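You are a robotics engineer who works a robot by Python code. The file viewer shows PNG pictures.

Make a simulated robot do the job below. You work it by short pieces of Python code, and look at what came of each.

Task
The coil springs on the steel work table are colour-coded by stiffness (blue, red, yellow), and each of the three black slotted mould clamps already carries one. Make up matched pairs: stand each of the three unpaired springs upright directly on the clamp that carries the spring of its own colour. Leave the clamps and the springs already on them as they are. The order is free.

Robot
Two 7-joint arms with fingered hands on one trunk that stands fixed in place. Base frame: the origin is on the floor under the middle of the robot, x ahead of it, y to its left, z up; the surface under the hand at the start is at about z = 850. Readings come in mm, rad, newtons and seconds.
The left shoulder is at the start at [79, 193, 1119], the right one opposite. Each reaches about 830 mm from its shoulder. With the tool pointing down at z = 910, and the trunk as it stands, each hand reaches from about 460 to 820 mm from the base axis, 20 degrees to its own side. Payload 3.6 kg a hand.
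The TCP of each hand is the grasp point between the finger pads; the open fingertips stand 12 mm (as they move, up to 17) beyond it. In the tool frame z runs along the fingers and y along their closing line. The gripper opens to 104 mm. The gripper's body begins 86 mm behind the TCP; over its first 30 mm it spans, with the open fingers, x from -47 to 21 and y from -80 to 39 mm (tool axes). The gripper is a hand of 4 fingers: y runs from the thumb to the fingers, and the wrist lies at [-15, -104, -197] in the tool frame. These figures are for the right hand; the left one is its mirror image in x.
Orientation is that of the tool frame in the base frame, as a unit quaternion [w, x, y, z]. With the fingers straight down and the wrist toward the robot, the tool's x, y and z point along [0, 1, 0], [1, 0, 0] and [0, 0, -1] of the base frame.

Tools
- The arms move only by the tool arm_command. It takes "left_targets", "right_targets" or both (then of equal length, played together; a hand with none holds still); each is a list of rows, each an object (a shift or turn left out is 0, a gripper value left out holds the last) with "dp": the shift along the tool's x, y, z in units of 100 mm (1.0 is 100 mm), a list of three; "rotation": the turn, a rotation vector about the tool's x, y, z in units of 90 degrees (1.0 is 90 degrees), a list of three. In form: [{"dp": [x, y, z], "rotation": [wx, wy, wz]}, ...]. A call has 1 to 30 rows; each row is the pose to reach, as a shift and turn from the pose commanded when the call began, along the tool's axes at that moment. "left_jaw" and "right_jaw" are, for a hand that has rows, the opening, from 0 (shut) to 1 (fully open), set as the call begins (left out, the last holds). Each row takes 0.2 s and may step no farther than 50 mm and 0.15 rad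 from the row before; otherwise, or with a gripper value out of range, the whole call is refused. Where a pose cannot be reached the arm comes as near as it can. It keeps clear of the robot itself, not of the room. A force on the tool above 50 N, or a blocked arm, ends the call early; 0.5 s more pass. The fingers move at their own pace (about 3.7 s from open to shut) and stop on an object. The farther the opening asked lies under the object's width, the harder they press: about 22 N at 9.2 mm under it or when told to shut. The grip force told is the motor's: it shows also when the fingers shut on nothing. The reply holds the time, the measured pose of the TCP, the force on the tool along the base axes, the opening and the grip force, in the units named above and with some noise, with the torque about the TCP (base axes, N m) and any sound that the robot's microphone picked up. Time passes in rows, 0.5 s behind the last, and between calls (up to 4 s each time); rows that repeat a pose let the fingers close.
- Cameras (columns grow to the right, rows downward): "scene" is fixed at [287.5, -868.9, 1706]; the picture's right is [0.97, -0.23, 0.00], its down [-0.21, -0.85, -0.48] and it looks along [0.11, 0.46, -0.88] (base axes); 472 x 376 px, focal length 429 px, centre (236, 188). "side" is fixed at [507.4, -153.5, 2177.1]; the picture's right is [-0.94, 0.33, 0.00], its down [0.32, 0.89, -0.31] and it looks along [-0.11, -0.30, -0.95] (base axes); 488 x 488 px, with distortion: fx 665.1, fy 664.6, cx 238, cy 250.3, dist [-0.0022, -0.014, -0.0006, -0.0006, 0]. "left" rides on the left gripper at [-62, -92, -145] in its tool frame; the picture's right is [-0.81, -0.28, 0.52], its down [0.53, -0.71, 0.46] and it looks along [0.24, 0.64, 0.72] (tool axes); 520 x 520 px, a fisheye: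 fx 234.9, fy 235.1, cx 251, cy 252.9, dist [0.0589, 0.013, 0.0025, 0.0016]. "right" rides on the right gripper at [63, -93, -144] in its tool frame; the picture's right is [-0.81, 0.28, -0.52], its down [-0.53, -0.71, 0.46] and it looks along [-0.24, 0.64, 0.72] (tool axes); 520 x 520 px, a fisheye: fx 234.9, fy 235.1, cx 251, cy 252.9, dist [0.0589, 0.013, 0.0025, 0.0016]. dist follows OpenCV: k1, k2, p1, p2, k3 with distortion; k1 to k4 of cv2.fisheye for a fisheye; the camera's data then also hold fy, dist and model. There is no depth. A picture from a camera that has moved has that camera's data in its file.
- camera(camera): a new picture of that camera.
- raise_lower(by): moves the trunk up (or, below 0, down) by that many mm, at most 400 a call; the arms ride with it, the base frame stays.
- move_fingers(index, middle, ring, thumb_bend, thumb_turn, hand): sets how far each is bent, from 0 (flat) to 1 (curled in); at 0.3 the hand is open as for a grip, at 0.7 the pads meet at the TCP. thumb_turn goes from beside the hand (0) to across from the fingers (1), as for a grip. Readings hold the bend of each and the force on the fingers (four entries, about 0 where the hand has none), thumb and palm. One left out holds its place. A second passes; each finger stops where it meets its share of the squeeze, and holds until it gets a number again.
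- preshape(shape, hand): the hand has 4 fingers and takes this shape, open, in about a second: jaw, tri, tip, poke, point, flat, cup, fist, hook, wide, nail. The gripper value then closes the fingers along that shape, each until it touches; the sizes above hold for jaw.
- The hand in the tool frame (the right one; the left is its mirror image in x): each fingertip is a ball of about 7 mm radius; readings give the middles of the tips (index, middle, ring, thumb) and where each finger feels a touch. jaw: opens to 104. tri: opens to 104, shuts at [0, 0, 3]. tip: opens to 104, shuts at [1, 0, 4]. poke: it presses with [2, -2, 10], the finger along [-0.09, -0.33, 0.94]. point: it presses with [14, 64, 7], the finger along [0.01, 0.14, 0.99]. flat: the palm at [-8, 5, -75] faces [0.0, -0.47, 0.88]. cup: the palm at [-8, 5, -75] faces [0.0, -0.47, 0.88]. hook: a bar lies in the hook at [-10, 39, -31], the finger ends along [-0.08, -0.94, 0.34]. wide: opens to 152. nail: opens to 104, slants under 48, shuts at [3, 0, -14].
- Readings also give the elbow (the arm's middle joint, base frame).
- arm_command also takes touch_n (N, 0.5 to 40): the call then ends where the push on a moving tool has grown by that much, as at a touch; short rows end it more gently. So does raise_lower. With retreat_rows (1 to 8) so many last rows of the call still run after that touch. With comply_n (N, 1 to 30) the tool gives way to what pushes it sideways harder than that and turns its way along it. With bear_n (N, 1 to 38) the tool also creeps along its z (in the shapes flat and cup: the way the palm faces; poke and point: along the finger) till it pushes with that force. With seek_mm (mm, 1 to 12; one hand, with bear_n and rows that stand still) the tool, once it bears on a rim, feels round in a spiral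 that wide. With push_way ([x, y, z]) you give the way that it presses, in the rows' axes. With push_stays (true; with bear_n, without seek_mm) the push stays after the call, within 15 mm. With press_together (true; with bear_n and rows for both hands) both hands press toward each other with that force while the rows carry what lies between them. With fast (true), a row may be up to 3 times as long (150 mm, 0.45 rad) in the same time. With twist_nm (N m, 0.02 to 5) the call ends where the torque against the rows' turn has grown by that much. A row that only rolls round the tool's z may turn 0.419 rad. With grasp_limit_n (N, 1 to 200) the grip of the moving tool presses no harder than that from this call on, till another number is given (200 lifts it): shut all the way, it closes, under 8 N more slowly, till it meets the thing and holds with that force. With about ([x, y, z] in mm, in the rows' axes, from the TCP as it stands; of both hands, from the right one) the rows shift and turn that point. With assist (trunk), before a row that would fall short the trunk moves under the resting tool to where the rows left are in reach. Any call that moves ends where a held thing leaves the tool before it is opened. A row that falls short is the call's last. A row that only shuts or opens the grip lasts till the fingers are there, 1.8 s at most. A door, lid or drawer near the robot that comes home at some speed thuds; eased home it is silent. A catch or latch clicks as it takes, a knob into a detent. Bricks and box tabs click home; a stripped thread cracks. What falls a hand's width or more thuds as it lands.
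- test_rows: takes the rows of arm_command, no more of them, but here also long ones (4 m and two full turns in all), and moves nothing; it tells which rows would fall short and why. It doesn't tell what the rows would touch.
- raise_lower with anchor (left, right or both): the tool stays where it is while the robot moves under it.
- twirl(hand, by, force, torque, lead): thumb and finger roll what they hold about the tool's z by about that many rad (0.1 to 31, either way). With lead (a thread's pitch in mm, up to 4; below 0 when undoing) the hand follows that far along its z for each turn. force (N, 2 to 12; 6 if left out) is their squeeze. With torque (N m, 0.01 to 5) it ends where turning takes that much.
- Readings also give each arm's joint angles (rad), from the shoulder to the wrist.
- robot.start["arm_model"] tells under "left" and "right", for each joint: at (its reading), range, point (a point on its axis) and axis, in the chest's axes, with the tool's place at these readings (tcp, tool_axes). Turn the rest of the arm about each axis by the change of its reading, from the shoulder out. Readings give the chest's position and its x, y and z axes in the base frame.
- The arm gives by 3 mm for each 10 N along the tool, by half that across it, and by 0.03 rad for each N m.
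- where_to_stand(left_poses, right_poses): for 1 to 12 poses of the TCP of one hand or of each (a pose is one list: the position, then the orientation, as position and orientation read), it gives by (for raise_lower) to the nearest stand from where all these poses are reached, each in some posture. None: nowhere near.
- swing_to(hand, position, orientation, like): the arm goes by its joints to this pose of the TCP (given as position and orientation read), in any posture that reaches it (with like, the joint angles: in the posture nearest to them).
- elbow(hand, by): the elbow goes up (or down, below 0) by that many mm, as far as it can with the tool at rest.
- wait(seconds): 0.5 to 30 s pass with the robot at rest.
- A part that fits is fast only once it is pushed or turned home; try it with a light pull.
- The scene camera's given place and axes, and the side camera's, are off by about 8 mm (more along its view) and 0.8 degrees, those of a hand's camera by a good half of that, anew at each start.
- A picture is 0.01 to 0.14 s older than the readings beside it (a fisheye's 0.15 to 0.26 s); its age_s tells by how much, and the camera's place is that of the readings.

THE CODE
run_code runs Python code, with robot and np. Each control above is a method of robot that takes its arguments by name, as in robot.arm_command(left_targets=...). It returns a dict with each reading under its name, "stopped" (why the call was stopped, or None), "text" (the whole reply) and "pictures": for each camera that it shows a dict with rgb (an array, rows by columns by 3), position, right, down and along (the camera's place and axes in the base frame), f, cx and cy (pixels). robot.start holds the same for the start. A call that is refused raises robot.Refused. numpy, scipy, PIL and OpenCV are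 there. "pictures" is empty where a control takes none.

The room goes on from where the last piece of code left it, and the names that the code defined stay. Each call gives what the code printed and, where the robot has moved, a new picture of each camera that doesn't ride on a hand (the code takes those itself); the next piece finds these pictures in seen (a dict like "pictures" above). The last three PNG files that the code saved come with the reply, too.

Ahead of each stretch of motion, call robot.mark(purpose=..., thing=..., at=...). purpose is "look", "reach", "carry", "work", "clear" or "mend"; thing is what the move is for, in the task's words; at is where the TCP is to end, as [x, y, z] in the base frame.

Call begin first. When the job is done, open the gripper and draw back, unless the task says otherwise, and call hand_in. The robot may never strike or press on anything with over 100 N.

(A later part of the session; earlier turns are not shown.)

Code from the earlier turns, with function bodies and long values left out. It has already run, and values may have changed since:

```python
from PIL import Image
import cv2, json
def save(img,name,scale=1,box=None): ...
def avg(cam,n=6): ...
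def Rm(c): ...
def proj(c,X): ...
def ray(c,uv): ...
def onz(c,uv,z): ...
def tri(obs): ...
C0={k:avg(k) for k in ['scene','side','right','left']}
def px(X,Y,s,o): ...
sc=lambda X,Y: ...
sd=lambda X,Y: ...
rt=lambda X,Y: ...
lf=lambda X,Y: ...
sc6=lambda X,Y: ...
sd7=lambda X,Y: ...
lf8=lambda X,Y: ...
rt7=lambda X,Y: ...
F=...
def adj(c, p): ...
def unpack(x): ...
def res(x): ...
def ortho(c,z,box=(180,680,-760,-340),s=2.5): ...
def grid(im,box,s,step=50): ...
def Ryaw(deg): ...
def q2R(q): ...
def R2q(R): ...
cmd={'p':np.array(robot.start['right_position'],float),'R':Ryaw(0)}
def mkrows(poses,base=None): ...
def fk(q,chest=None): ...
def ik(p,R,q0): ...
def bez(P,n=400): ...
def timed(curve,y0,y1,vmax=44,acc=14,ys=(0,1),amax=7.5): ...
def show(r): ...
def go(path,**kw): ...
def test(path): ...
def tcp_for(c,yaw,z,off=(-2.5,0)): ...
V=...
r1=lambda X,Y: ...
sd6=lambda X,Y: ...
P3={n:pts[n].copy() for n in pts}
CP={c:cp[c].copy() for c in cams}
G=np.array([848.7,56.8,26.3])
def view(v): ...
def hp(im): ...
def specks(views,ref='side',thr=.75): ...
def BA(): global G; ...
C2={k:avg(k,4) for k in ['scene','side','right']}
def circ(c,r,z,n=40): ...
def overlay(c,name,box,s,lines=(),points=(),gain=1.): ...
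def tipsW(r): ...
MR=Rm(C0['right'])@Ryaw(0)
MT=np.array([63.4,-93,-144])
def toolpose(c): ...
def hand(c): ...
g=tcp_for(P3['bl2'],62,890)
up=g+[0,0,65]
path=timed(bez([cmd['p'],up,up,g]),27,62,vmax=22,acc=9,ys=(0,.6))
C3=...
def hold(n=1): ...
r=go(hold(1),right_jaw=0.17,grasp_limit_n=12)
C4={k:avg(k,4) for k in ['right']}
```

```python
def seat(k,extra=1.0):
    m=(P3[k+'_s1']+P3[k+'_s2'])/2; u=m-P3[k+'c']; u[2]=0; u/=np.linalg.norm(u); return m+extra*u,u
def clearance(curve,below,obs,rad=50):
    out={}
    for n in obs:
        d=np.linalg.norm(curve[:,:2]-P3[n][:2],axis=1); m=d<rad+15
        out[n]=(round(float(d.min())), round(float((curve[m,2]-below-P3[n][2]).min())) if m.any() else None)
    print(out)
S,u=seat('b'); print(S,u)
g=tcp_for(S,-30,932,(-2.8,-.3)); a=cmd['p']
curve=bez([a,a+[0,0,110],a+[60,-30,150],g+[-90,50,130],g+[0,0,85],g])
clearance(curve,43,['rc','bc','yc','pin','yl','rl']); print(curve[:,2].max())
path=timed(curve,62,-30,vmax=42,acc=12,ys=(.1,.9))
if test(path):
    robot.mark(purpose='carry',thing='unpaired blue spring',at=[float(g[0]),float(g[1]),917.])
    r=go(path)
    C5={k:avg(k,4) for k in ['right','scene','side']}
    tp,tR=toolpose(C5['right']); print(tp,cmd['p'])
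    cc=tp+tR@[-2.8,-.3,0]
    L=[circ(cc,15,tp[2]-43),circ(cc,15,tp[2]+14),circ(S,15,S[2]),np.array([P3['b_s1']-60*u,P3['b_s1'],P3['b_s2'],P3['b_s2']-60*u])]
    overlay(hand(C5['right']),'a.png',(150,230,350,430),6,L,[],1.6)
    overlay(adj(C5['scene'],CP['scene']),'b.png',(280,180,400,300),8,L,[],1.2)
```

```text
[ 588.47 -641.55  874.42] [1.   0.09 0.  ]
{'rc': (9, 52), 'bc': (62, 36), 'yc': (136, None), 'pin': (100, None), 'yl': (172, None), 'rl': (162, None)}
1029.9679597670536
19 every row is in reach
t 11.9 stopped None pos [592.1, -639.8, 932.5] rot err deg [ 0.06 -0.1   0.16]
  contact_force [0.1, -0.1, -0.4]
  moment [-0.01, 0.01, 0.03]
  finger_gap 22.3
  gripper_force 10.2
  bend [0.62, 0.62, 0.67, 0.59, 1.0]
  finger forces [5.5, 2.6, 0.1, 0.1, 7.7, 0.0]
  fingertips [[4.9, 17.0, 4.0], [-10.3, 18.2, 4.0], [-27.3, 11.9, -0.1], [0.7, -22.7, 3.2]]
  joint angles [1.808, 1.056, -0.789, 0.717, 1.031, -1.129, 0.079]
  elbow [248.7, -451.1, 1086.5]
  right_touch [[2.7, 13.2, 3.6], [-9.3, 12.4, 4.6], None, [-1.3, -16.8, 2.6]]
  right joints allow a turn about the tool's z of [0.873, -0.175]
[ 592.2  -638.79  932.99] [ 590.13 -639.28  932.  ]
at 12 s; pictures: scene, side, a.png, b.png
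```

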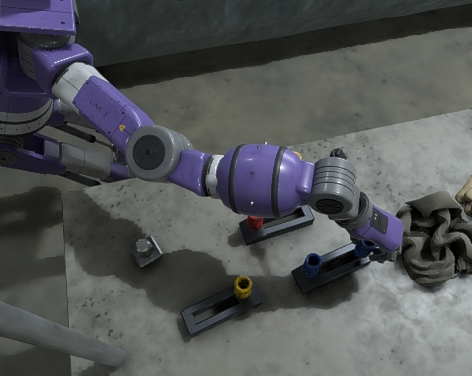

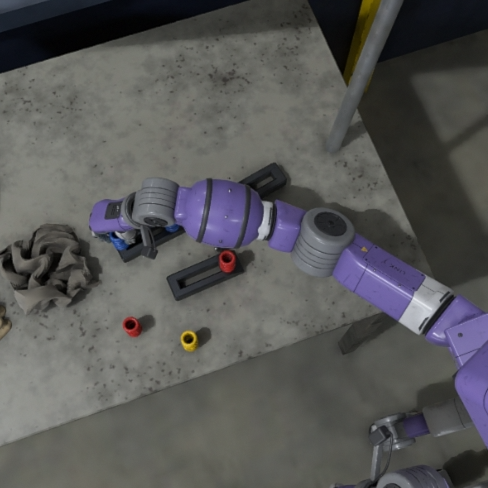

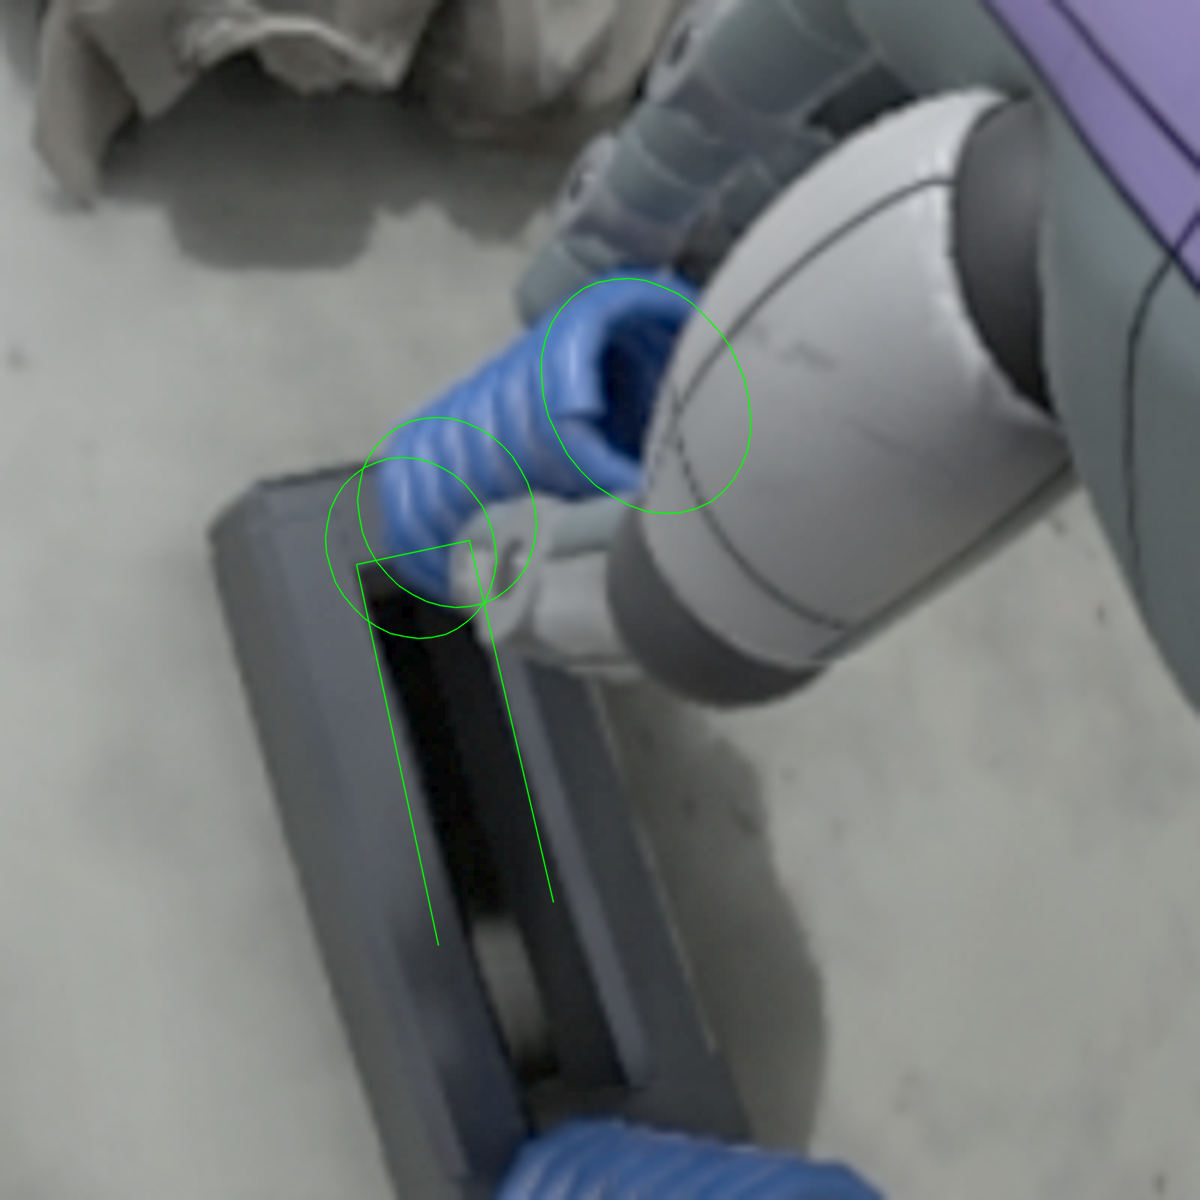

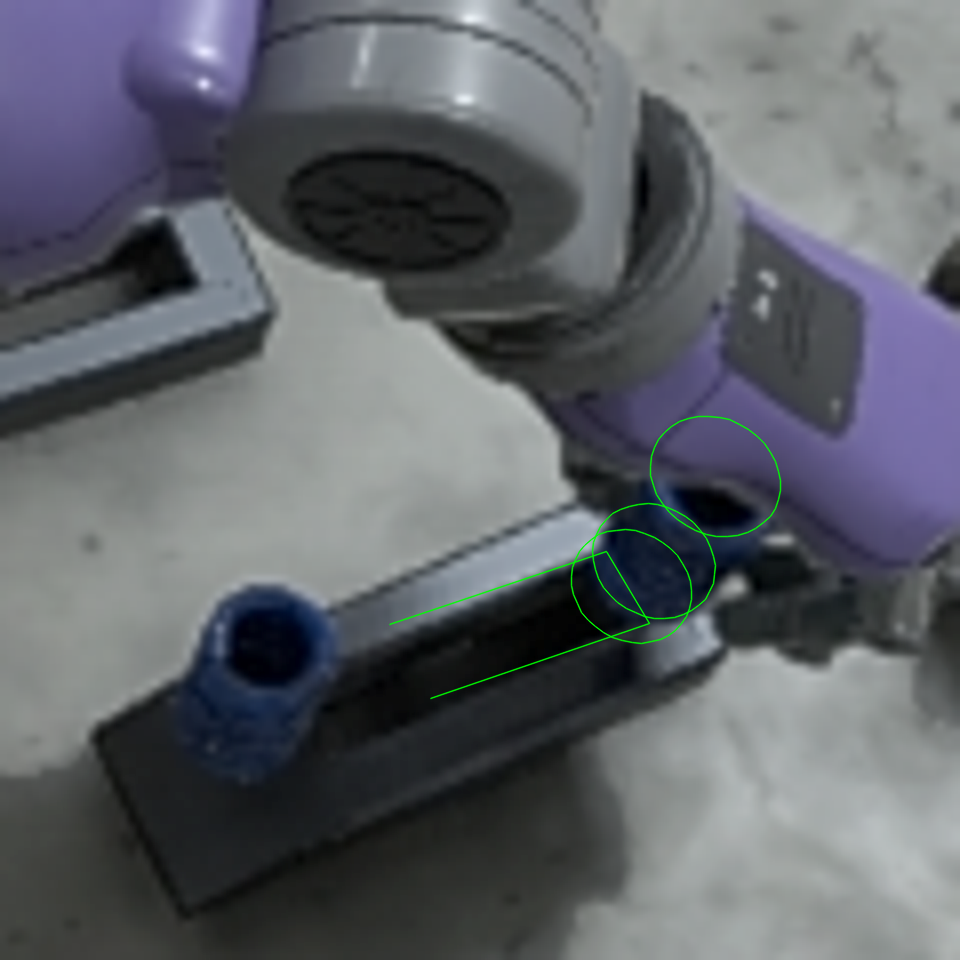

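```python
def lower(dxy,z1,touch=3):
    a=cmd['p'].copy(); y=cmd['yaw']; fr=[.25,.52,.72,.85,.94,1,1,1]; fx=[.5,.9,1,1,1,1,1,1]
    path=[(np.array([a[0]+dxy[0]*k,a[1]+dxy[1]*k,a[2]+(z1-a[2])*f]),y) for f,k in zip(fr,fx)]
    return go(path,touch_n=touch)
r=lower((-1.9,-.8),915.7)
C6={k:avg(k,4) for k in ['right']}
tp,tR=toolpose(C6['right']); print(tp,cmd['p'])
cc=tp+tR@[-2.8,-.3,0]
L=[circ(cc,15,tp[2]-43),circ(cc,15,tp[2]+14)]
overlay(hand(C6['right']),'a.png',(150,230,350,430),6,L,[],1.6)
```

```text
t 13.7 stopped stopped in row 7 (right hand): the force on the tool changed by as much as was asked; the commanded pose now lies on the row's line, as far along as the tool got pos [590.4, -640.1, 919.3] rot err deg [-0.04 -0.16  0.16]
  contact_force [-0.5, -0.3, 0.7]
  moment [0.0, -0.06, 0.01]
  finger_gap 21.7
  gripper_force 11.7
  bend [0.62, 0.61, 0.67, 0.6, 1.0]
  finger forces [7.5, 4.7, 0.1, 0.0, 10.6, 0.0]
  fingertips [[6.1, 17.0, 4.1], [-10.3, 18.2, 4.0], [-27.3, 11.9, -0.1], [0.0, -21.4, 3.4]]
  joint angles [1.754, 1.072, -0.78, 0.75, 1.047, -1.103, 0.099]
  elbow [242.7, -459.8, 1073.9]
  right_touch [[3.1, 12.7, 3.4], [-7.8, 13.6, 4.0], None, [-0.5, -16.3, 2.7]]
  right joints allow a turn about the tool's z of [1.047, -0.349]
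  stopped in row 7 (right hand) the force on the tool changed by as much as was asked; the commanded pose now lies on the row's line, as far along as the tool got
[ 588.85 -638.71  918.09] [ 588.23 -640.08  915.7 ]
at 14 s; pictures: scene, side, a.png
```

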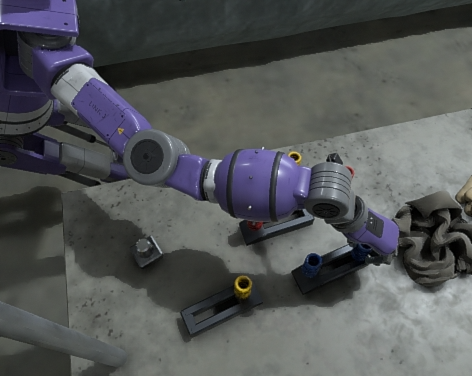

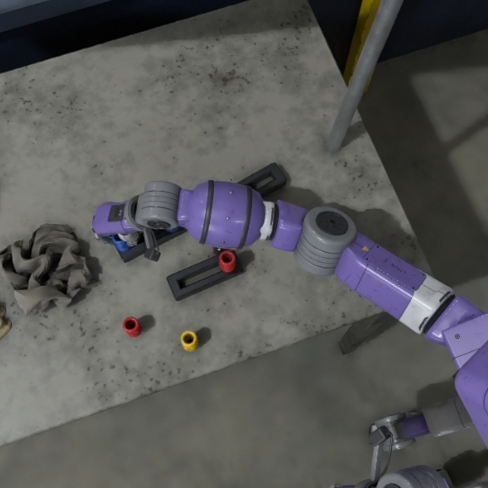

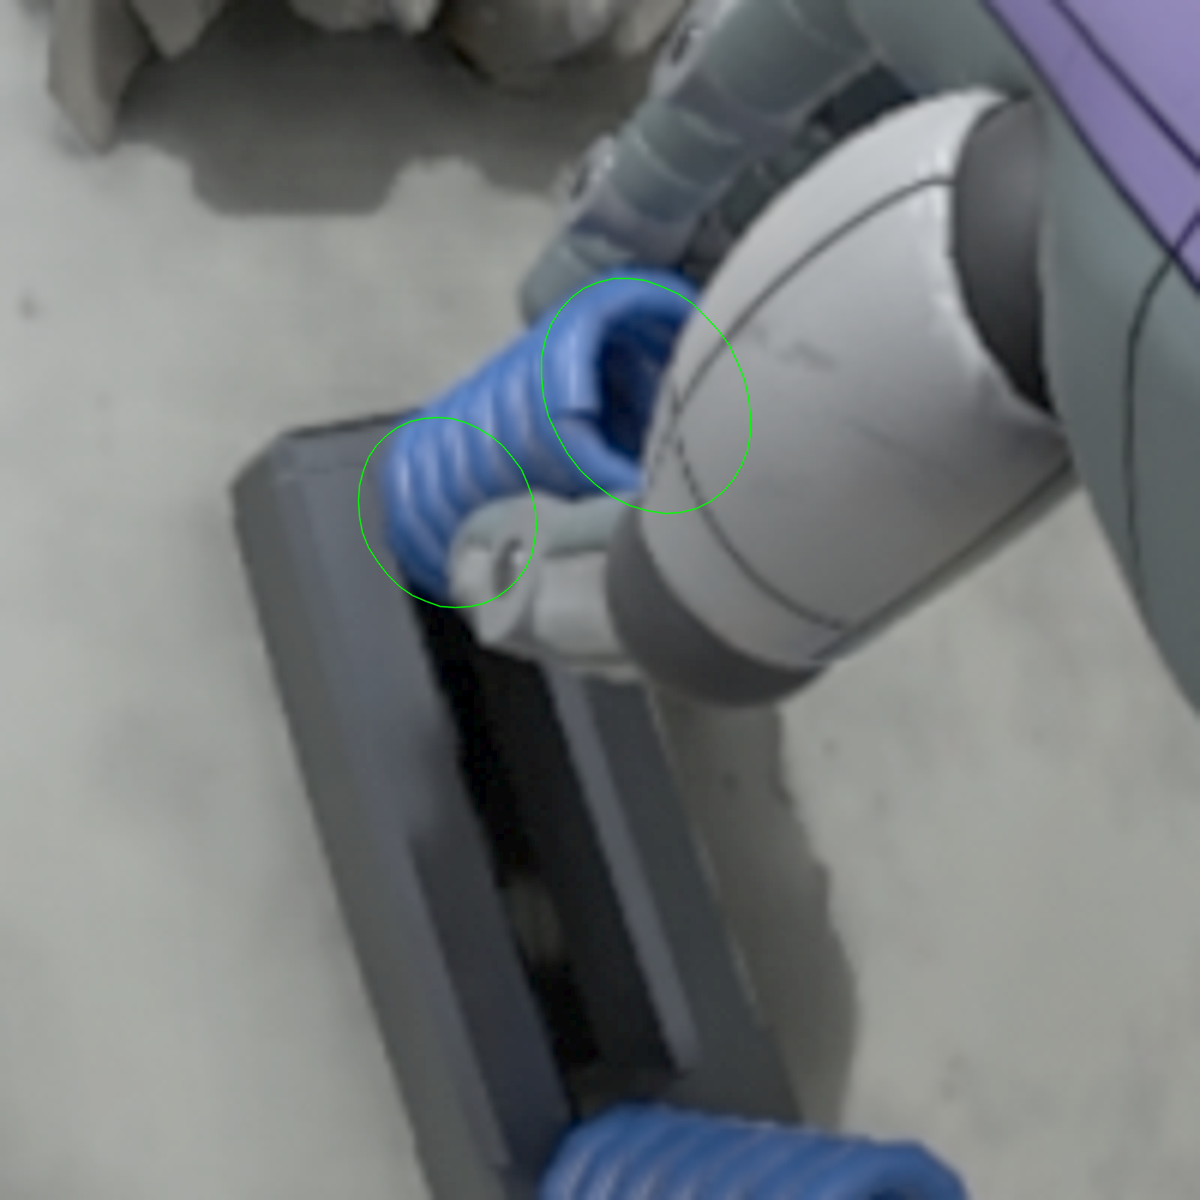

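```python
cmd['p'][2]=917.5
robot.mark(purpose='clear',thing='blue spring on its clamp',at=(cmd['p']+[0,0,50]).tolist())
r=go(hold(1),right_jaw=0.54)
C7=avg('right',3)
overlay(hand(C7),'a.png',(150,230,350,430),5,L,[],1.6)
```

```text
t 15.3 stopped None pos [590.5, -640.1, 919.0] rot err deg [0.   0.   0.16]
  contact_force [-0.8, 0.2, -0.3]
  moment [0.0, -0.02, 0.0]
  finger_gap 55.9
  gripper_force 0.2
  bend [0.48, 0.48, 0.48, 0.48, 1.0]
  finger forces [0.1, 0.0, 0.0, 0.1, 0.0, 0.0]
  fingertips [[5.8, 35.8, 3.9], [-11.0, 34.7, 4.1], [-27.1, 36.7, 1.6], [-0.1, -36.6, 2.6]]
  joint angles [1.754, 1.072, -0.78, 0.75, 1.047, -1.103, 0.098]
  elbow [242.7, -459.8, 1073.9]
  left_mean force [0.18, -0.03, -0.08]
  right_mean force [0.26, 0.15, 0.36]
  right joints allow a turn about the tool's z of [1.047, -0.349]
at 15 s; pictures: scene, side, a.png
```

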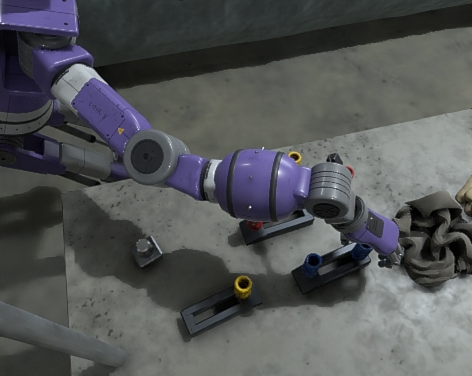

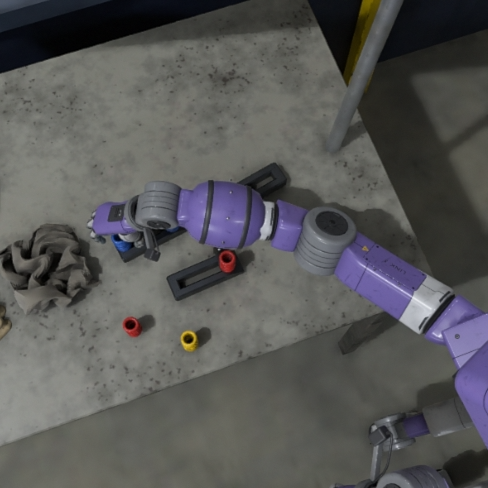

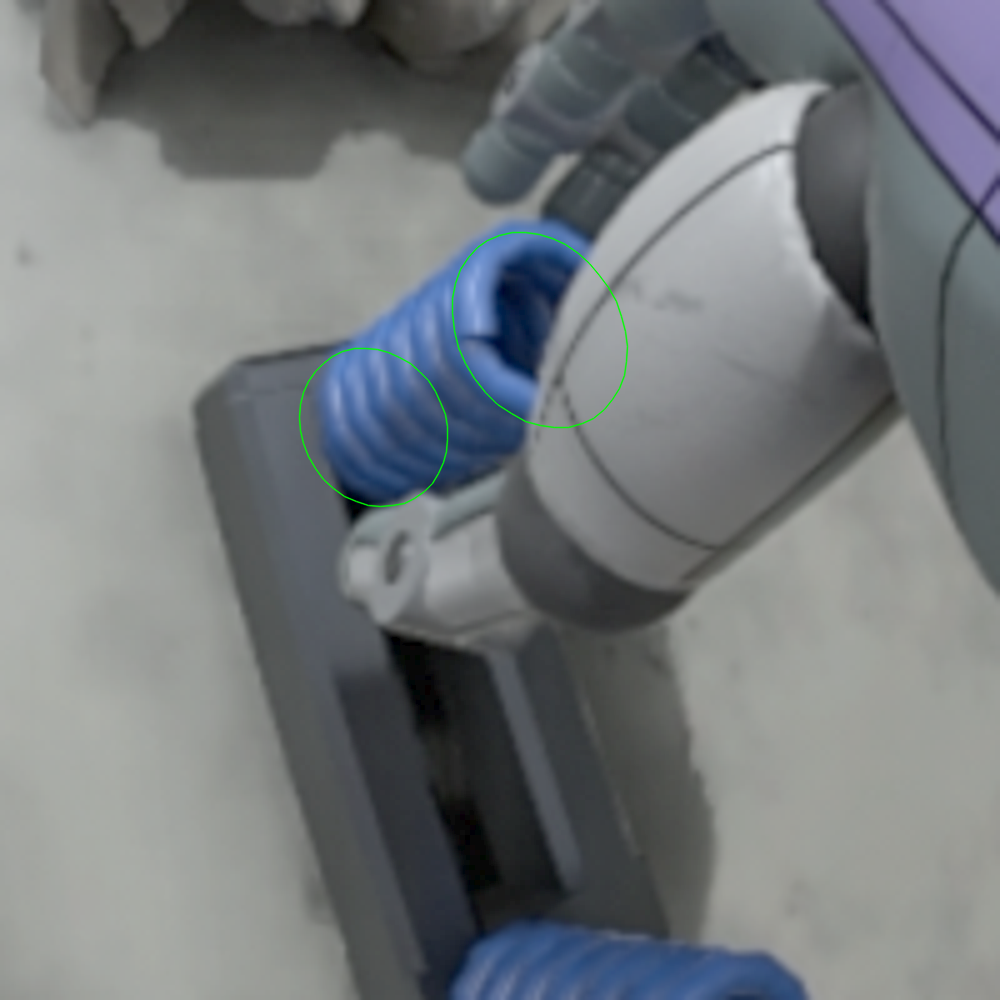

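```python
g=tcp_for(P3['rl'],-25,935,(-2.8,0))+[-1.2,0,0]; a=cmd['p']
curve=bez([a,a+[0,0,55],a+[0,0,80],g+[0,0,55],g+[0,0,30],g])
for p in curve[::25]: print(p-a,end=' ')
path=timed(curve,-30,-25,vmax=36,acc=11,ys=(.2,.9))
if test(path):
    robot.mark(purpose='reach',thing='unpaired red spring',at=[float(g[0]),float(g[1]),889.])
    r=go(path)
    C8={k:avg(k,4) for k in ['right','scene','side']}
    tp,tR=toolpose(C8['right']); print(tp,cmd['p'])
    L=[circ(P3['rl'],15,G[0]),circ(P3['rl'],15,G[0]+G[1]),circ(S,15,S[2]),circ(S,15,S[2]+G[1])]
    overlay(hand(C8['right']),'a.png',(130,230,330,430),5,L,[(t,7) for t in tipsW(r)],1.4)
    overlay(adj(C8['scene'],CP['scene']),'b.png',(280,180,400,300),8,L,[],1.2)
```

```text
[0. 0. 0.] [ 0.07  0.38 16.05] [ 0.52  2.76 29.72] [ 1.58  8.38 41.03] [ 3.34 17.78 50.01] [ 5.81 30.9  56.72] [ 8.88 47.23 61.25] [12.39 65.88 63.71] [16.12 85.73 64.21] [ 19.85 105.56  62.9 ] [ 23.34 124.13  59.94] [ 26.39 140.34  55.48] [ 28.83 153.33  49.7 ] [ 30.57 162.57  42.79] [ 31.6  168.05  34.93] [ 32.03 170.32  26.31] 10 every row is in reach
t 17.8 stopped None pos [621.4, -468.1, 934.1] rot err deg [-0.1  -0.06 -0.16]
  contact_force [-0.3, 0.7, 0.3]
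  moment [0.03, -0.02, -0.02]
  finger_gap 56.0
  gripper_force 0.0
  bend [0.48, 0.48, 0.48, 0.48, 1.0]
  finger forces [0.0, 0.0, 0.1, 0.0, 0.1, 0.0]
  fingertips [[5.8, 35.8, 3.9], [-11.0, 34.7, 4.1], [-27.1, 36.7, 1.6], [-0.1, -36.6, 2.6]]
  joint angles [1.672, 1.065, -0.833, 1.347, 0.918, -1.304, 0.599]
  elbow [242.7, -456.1, 1060.3]
  right joints allow a turn about the tool's z of [1.571, -1.222]
[ 622.02 -468.76  934.41] [ 620.32 -469.42  935.  ]
at 18 s; pictures: scene, side, a.png, b.png
```

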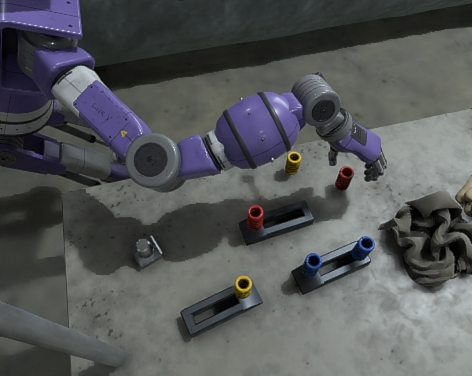

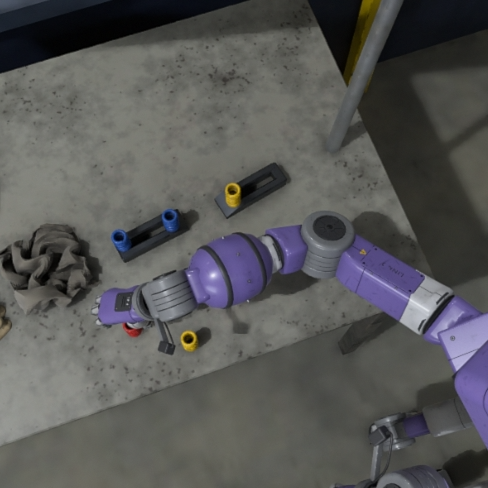

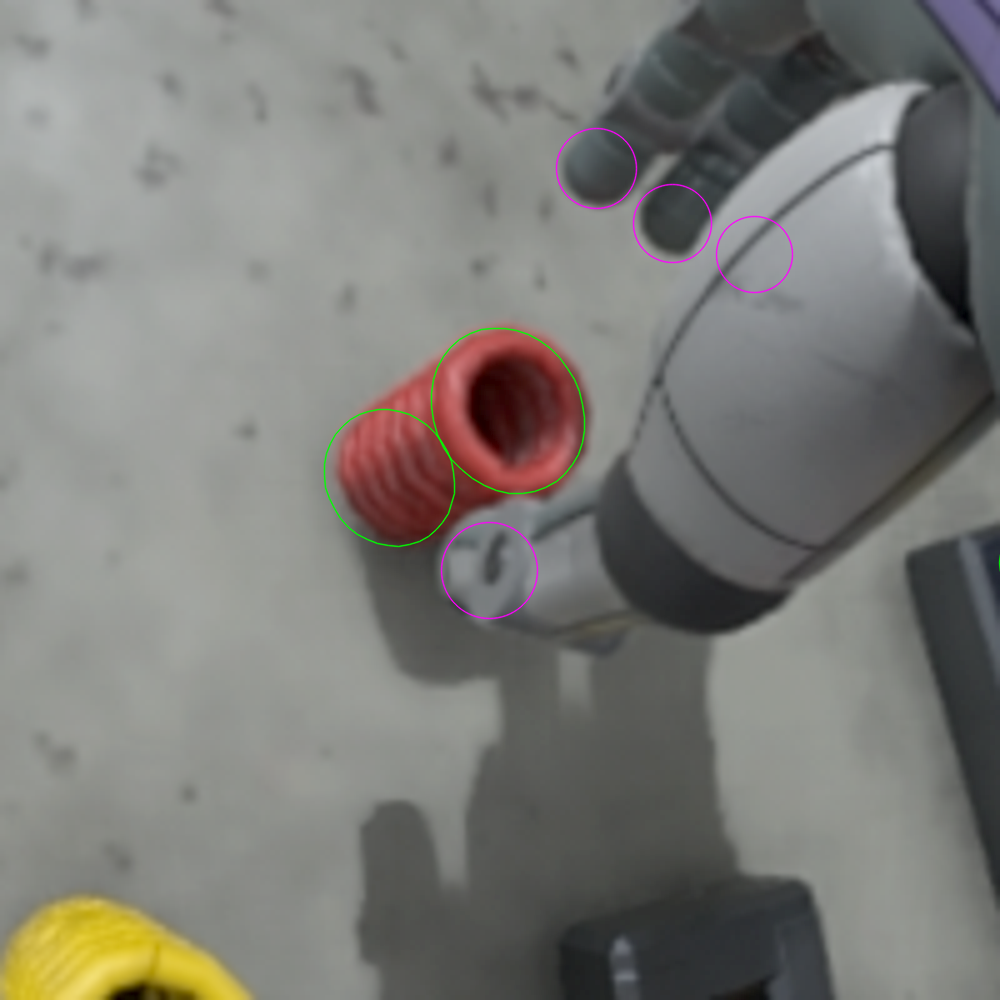

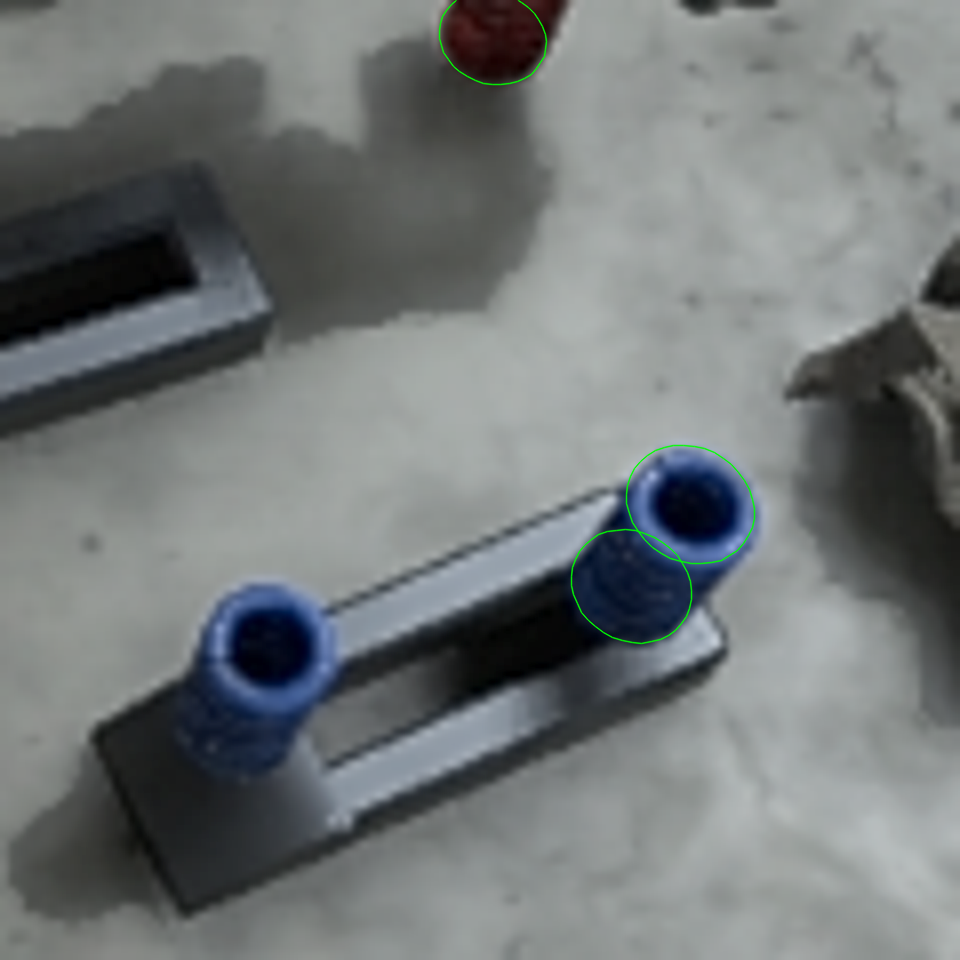

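```python
def colmask(rgb,col):
    h=cv2.cvtColor(rgb,cv2.COLOR_RGB2HSV).astype(int); H,Sx,Vv=h[...,0],h[...,1],h[...,2]
    m={'r':(H<8)|(H>170),'y':(H>15)&(H<35),'b':(H>100)&(H<118)}[col]
    return m&(Sx>110)&(Vv>25)
def cen(c,col,box=(195,255,285,345)):
    m=colmask(c['rgb'],col)[box[1]:box[3],box[0]:box[2]]; v,u_=np.nonzero(m)
    return np.array([u_.mean()+box[0],v.mean()+box[1],len(v)]) if len(v) else np.zeros(3)
ref=cen(C7,'b'); print(ref,cen(C3['right'],'b'))
def descend_grip(dxy,col):
    a=cmd['p']; g=np.array([a[0]+dxy[0],a[1]+dxy[1],890.]); m=g.copy(); m[2]=(a[2]+g[2])/2
    r=go(timed(bez([a,m,g]),cmd['yaw'],cmd['yaw'],vmax=18,acc=9),right_jaw=0.48)
    c=avg('right',2); k=cen(c,col); print('centroid',k)
    if r['stopped'] is None and np.linalg.norm(k[:2]-ref[:2])<5 and k[2]>.7*ref[2]:
        r=go(hold(1),right_jaw=0.17,grasp_limit_n=12); c=avg('right',3)
    tp,tR=toolpose(c); print(tp,cmd['p']); cc=tp+tR@[-2.8,-.3,0]
    overlay(hand(c),'a.png',(150,230,350,430),5,[circ(cc,15,tp[2]-43),circ(cc,15,tp[2]+14)],[],1.4)
    return r,c
r,C9=descend_grip((-.3,-1.2),'r')
```

```text
[ 239.1   302.87 1863.  ] [ 238.61  300.94 1190.  ]
t 19.3 stopped None pos [621.3, -470.1, 888.8] rot err deg [-0.1  -0.06 -0.16]
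  contact_force [0.3, -0.3, 0.4]
  moment [0.0, 0.0, -0.01]
  finger_gap 49.6
  gripper_force 0.0
  bend [0.51, 0.51, 0.5, 0.5, 1.0]
  finger forces [0.0, 0.0, 0.0, 0.1, 0.0, 0.0]
  fingertips [[5.5, 31.7, 4.2], [-11.1, 31.6, 4.2], [-27.1, 32.9, 0.8], [-0.6, -33.2, 3.5]]
  joint angles [1.573, 1.07, -0.838, 1.347, 0.895, -1.204, 0.632]
  elbow [233.9, -457.5, 1046.2]
  right joints allow a turn about the tool's z of [1.571, -1.222]
centroid [ 238.84  303.2  1687.  ]
t 20.6 stopped None pos [622.3, -468.7, 888.4] rot err deg [-0.1  -0.06 -0.16]
  contact_force [0.1, -0.2, 0.2]
  moment [0.0, -0.01, 0.05]
  finger_gap 26.6
  gripper_force 12.1
  bend [0.62, 0.61, 0.66, 0.59, 1.0]
  finger forces [5.6, 3.5, 0.0, 0.0, 8.9, 0.0]
  fingertips [[7.6, 18.3, 3.9], [-10.6, 18.9, 4.4], [-26.6, 13.7, -0.1], [0.1, -19.5, 2.2]]
  joint angles [1.574, 1.068, -0.838, 1.346, 0.895, -1.206, 0.632]
  elbow [237.3, -457.3, 1047.1]
  left_mean force [0.15, 0.11, 0.01]
  right_mean force [0.0, 0.17, 0.13]
  right_touch [[3.0, 14.3, 3.4], [-9.2, 14.4, 3.5], None, [-1.4, -14.5, 1.7]]
  right joints allow a turn about the tool's z of [1.571, -1.222]
[ 620.64 -470.42  888.41] [ 620.02 -470.62  890.  ]
at 21 s; pictures: scene, side, a.png
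```

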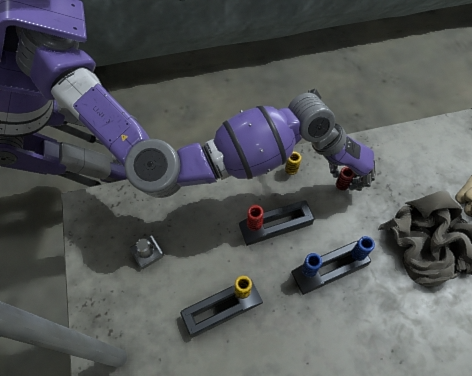

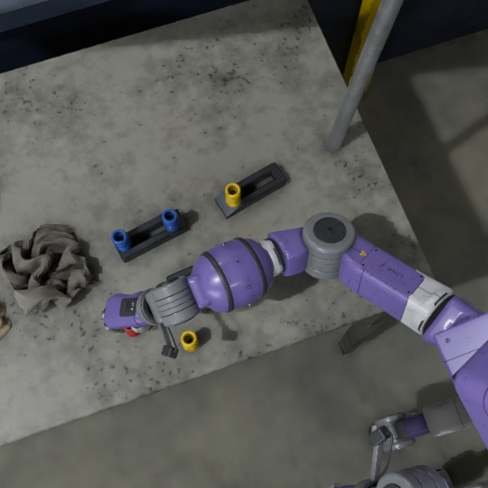

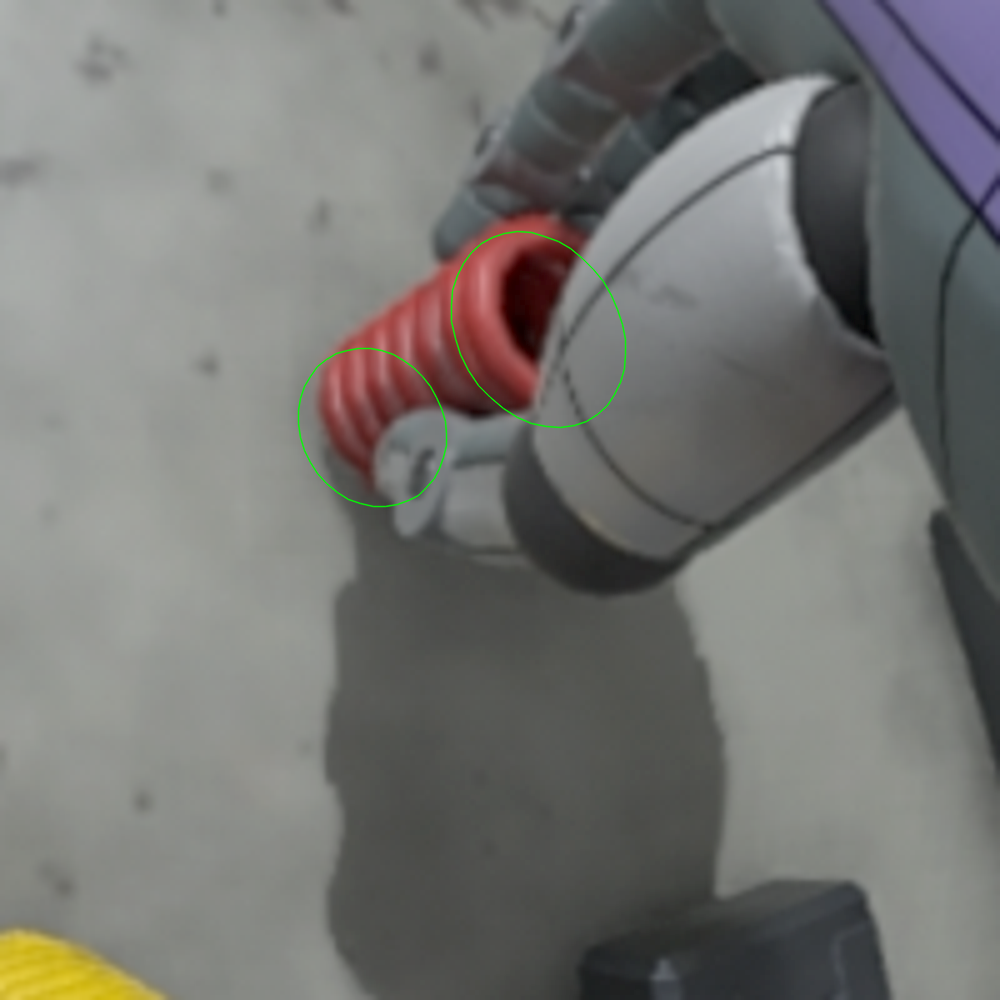

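```python
Sb=S.copy(); S,u=seat('r',0.5); print(S,u)
u=np.array([np.cos(np.radians(5)),np.sin(np.radians(5)),0])
g=np.array([S[0]-.2,S[1]+1.6,931]); a=cmd['p']
curve=bez([a,a+[0,0,60],a+[-10,-5,85],g+[0,0,35],g])
path=timed(curve,-25,-25,vmax=30,acc=10)
print([ (p-g).round().tolist() for p,_ in path])
if test(path):
    robot.mark(purpose='carry',thing='unpaired red spring',at=[float(g[0]),float(g[1]),917.])
    r=go(path)
    C10={k:avg(k,4) for k in ['right','scene','side']}
    tp,tR=toolpose(C10['right']); print(tp,cmd['p'])
    cc=tp+tR@[-2.8,.3,0]; print(cc)
    L=[circ(cc,15,tp[2]-41),circ(cc,15,tp[2]+16),circ(S,15,S[2]),np.array([P3['r_s1']-60*u,P3['r_s1'],P3['r_s2'],P3['r_s2']-60*u])]
    overlay(hand(C10['right']),'a.png',(150,230,350,430),6,L,[],1.6)
    overlay(adj(C10['scene'],CP['scene']),'b.png',(230,150,350,270),8,L,[],1.2)
```

```text
[ 508.7  -525.86  874.42] [1.   0.02 0.  ]
[[111.0, 54.0, -37.0], [111.0, 53.0, -24.0], [107.0, 52.0, -2.0], [93.0, 45.0, 18.0], [72.0, 34.0, 28.0], [48.0, 23.0, 29.0], [25.0, 12.0, 24.0], [8.0, 4.0, 15.0], [1.0, 0.0, 4.0], [0.0, 0.0, 0.0]]
10 every row is in reach
t 23.1 stopped None pos [510.7, -522.6, 932.0] rot err deg [-0.1  -0.06 -0.16]
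  contact_force [0.0, -0.2, -0.9]
  moment [0.01, 0.02, 0.02]
  finger_gap 25.6
  gripper_force 12.0
  bend [0.62, 0.61, 0.66, 0.59, 1.0]
  finger forces [5.5, 3.7, 0.0, 0.0, 8.8, 0.0]
  fingertips [[7.6, 18.3, 3.9], [-10.6, 18.9, 4.4], [-26.9, 13.1, 0.5], [0.0, -20.5, 1.5]]
  joint angles [1.433, 1.517, -0.815, 1.672, 1.166, -1.107, 0.656]
  elbow [123.6, -502.5, 1108.3]
  right_touch [[3.9, 13.3, 4.0], [-9.6, 14.0, 4.2], None, [-1.5, -15.2, 2.7]]
  right joints allow a turn about the tool's z of [2.443, -1.745]
[ 510.99 -521.7   929.91] [ 508.5  -524.26  931.  ]
[ 510.07 -524.36  929.9 ]
at 23 s; pictures: scene, side, a.png, b.png
```

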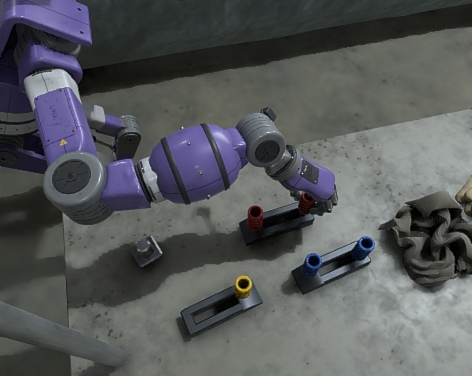

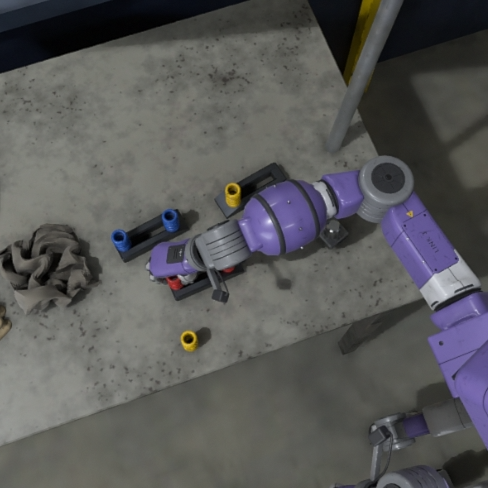

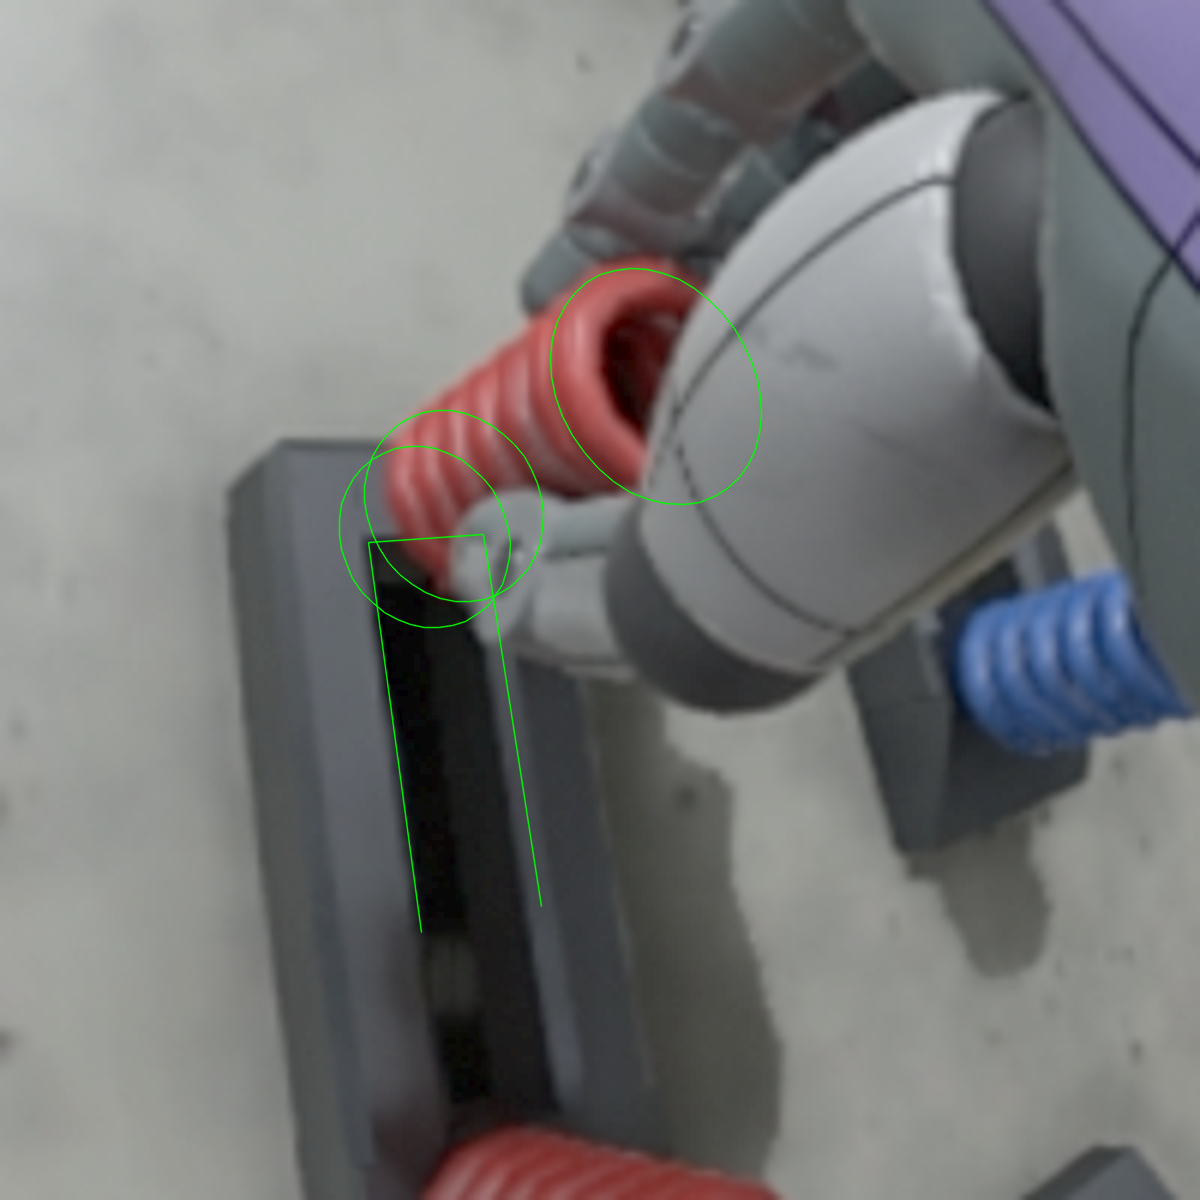

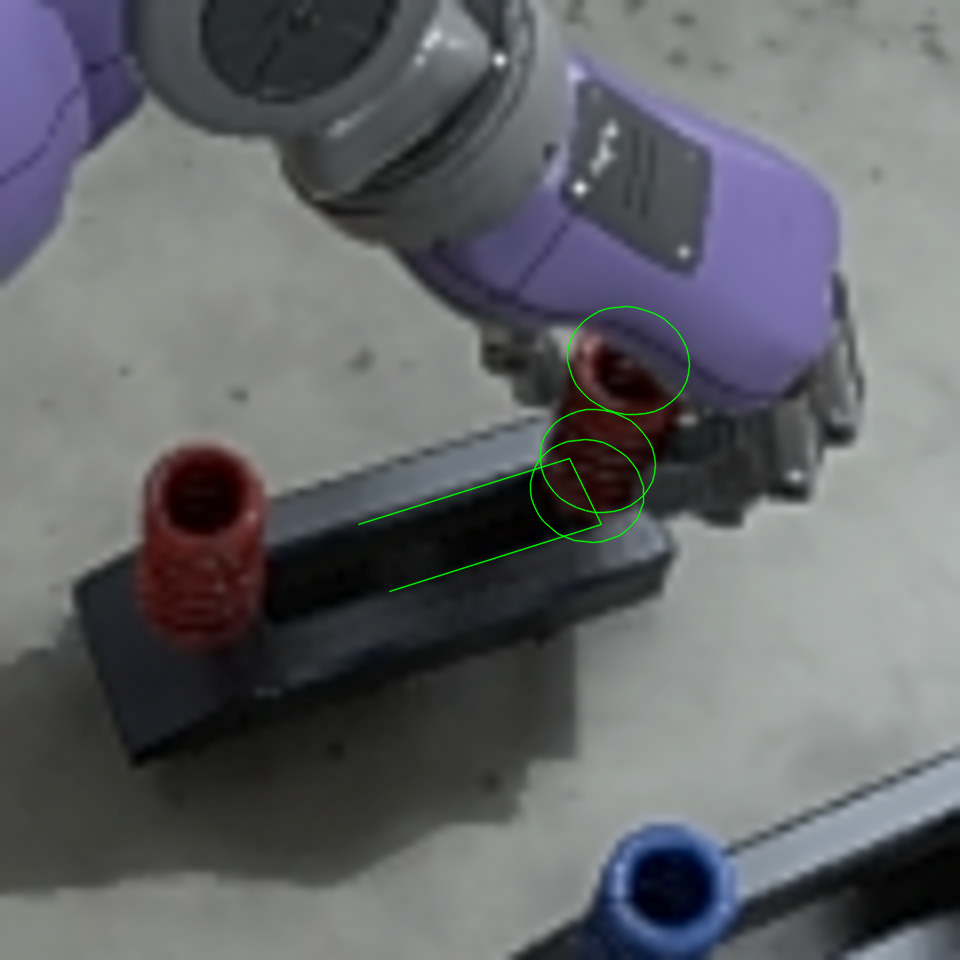

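```python
r=lower((-.4,-.1),915.3)
c=avg('right',3); tp,tR=toolpose(c); print(tp,cmd['p'])
overlay(hand(c),'a.png',(150,230,350,430),5,[],[],1.6);
```

```text
t 25.1 stopped stopped in row 8 (right hand): the force on the tool changed by as much as was asked; the commanded pose now lies on the row's line, as far along as the tool got pos [509.6, -522.7, 916.7] rot err deg [-0.1  -0.06 -0.16]
  contact_force [0.2, 0.1, 0.6]
  moment [0.03, -0.01, 0.01]
  finger_gap 25.6
  gripper_force 11.9
  bend [0.62, 0.61, 0.66, 0.59, 1.0]
  finger forces [6.3, 4.2, 0.0, 0.1, 9.8, 0.0]
  fingertips [[4.0, 18.3, 3.8], [-10.6, 18.9, 4.4], [-26.9, 13.1, 0.5], [0.0, -20.5, 1.5]]
  joint angles [1.403, 1.522, -0.831, 1.674, 1.154, -1.061, 0.674]
  elbow [121.0, -504.4, 1106.2]
  left_mean force [0.16, -0.05, 0.5]
  right_mean force [-1.0, 0.24, 2.34]
  right_touch [[3.2, 14.3, 3.8], [-9.5, 14.6, 4.0], None, [-2.1, -15.6, 1.2]]
  right joints allow a turn about the tool's z of [2.443, -1.745]
  stopped in row 8 (right hand) the force on the tool changed by as much as was asked; the commanded pose now lies on the row's line, as far along as the tool got
[ 511.02 -522.89  917.41] [ 508.1  -524.36  915.3 ]
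at 25 s; pictures: scene, side, a.png
```

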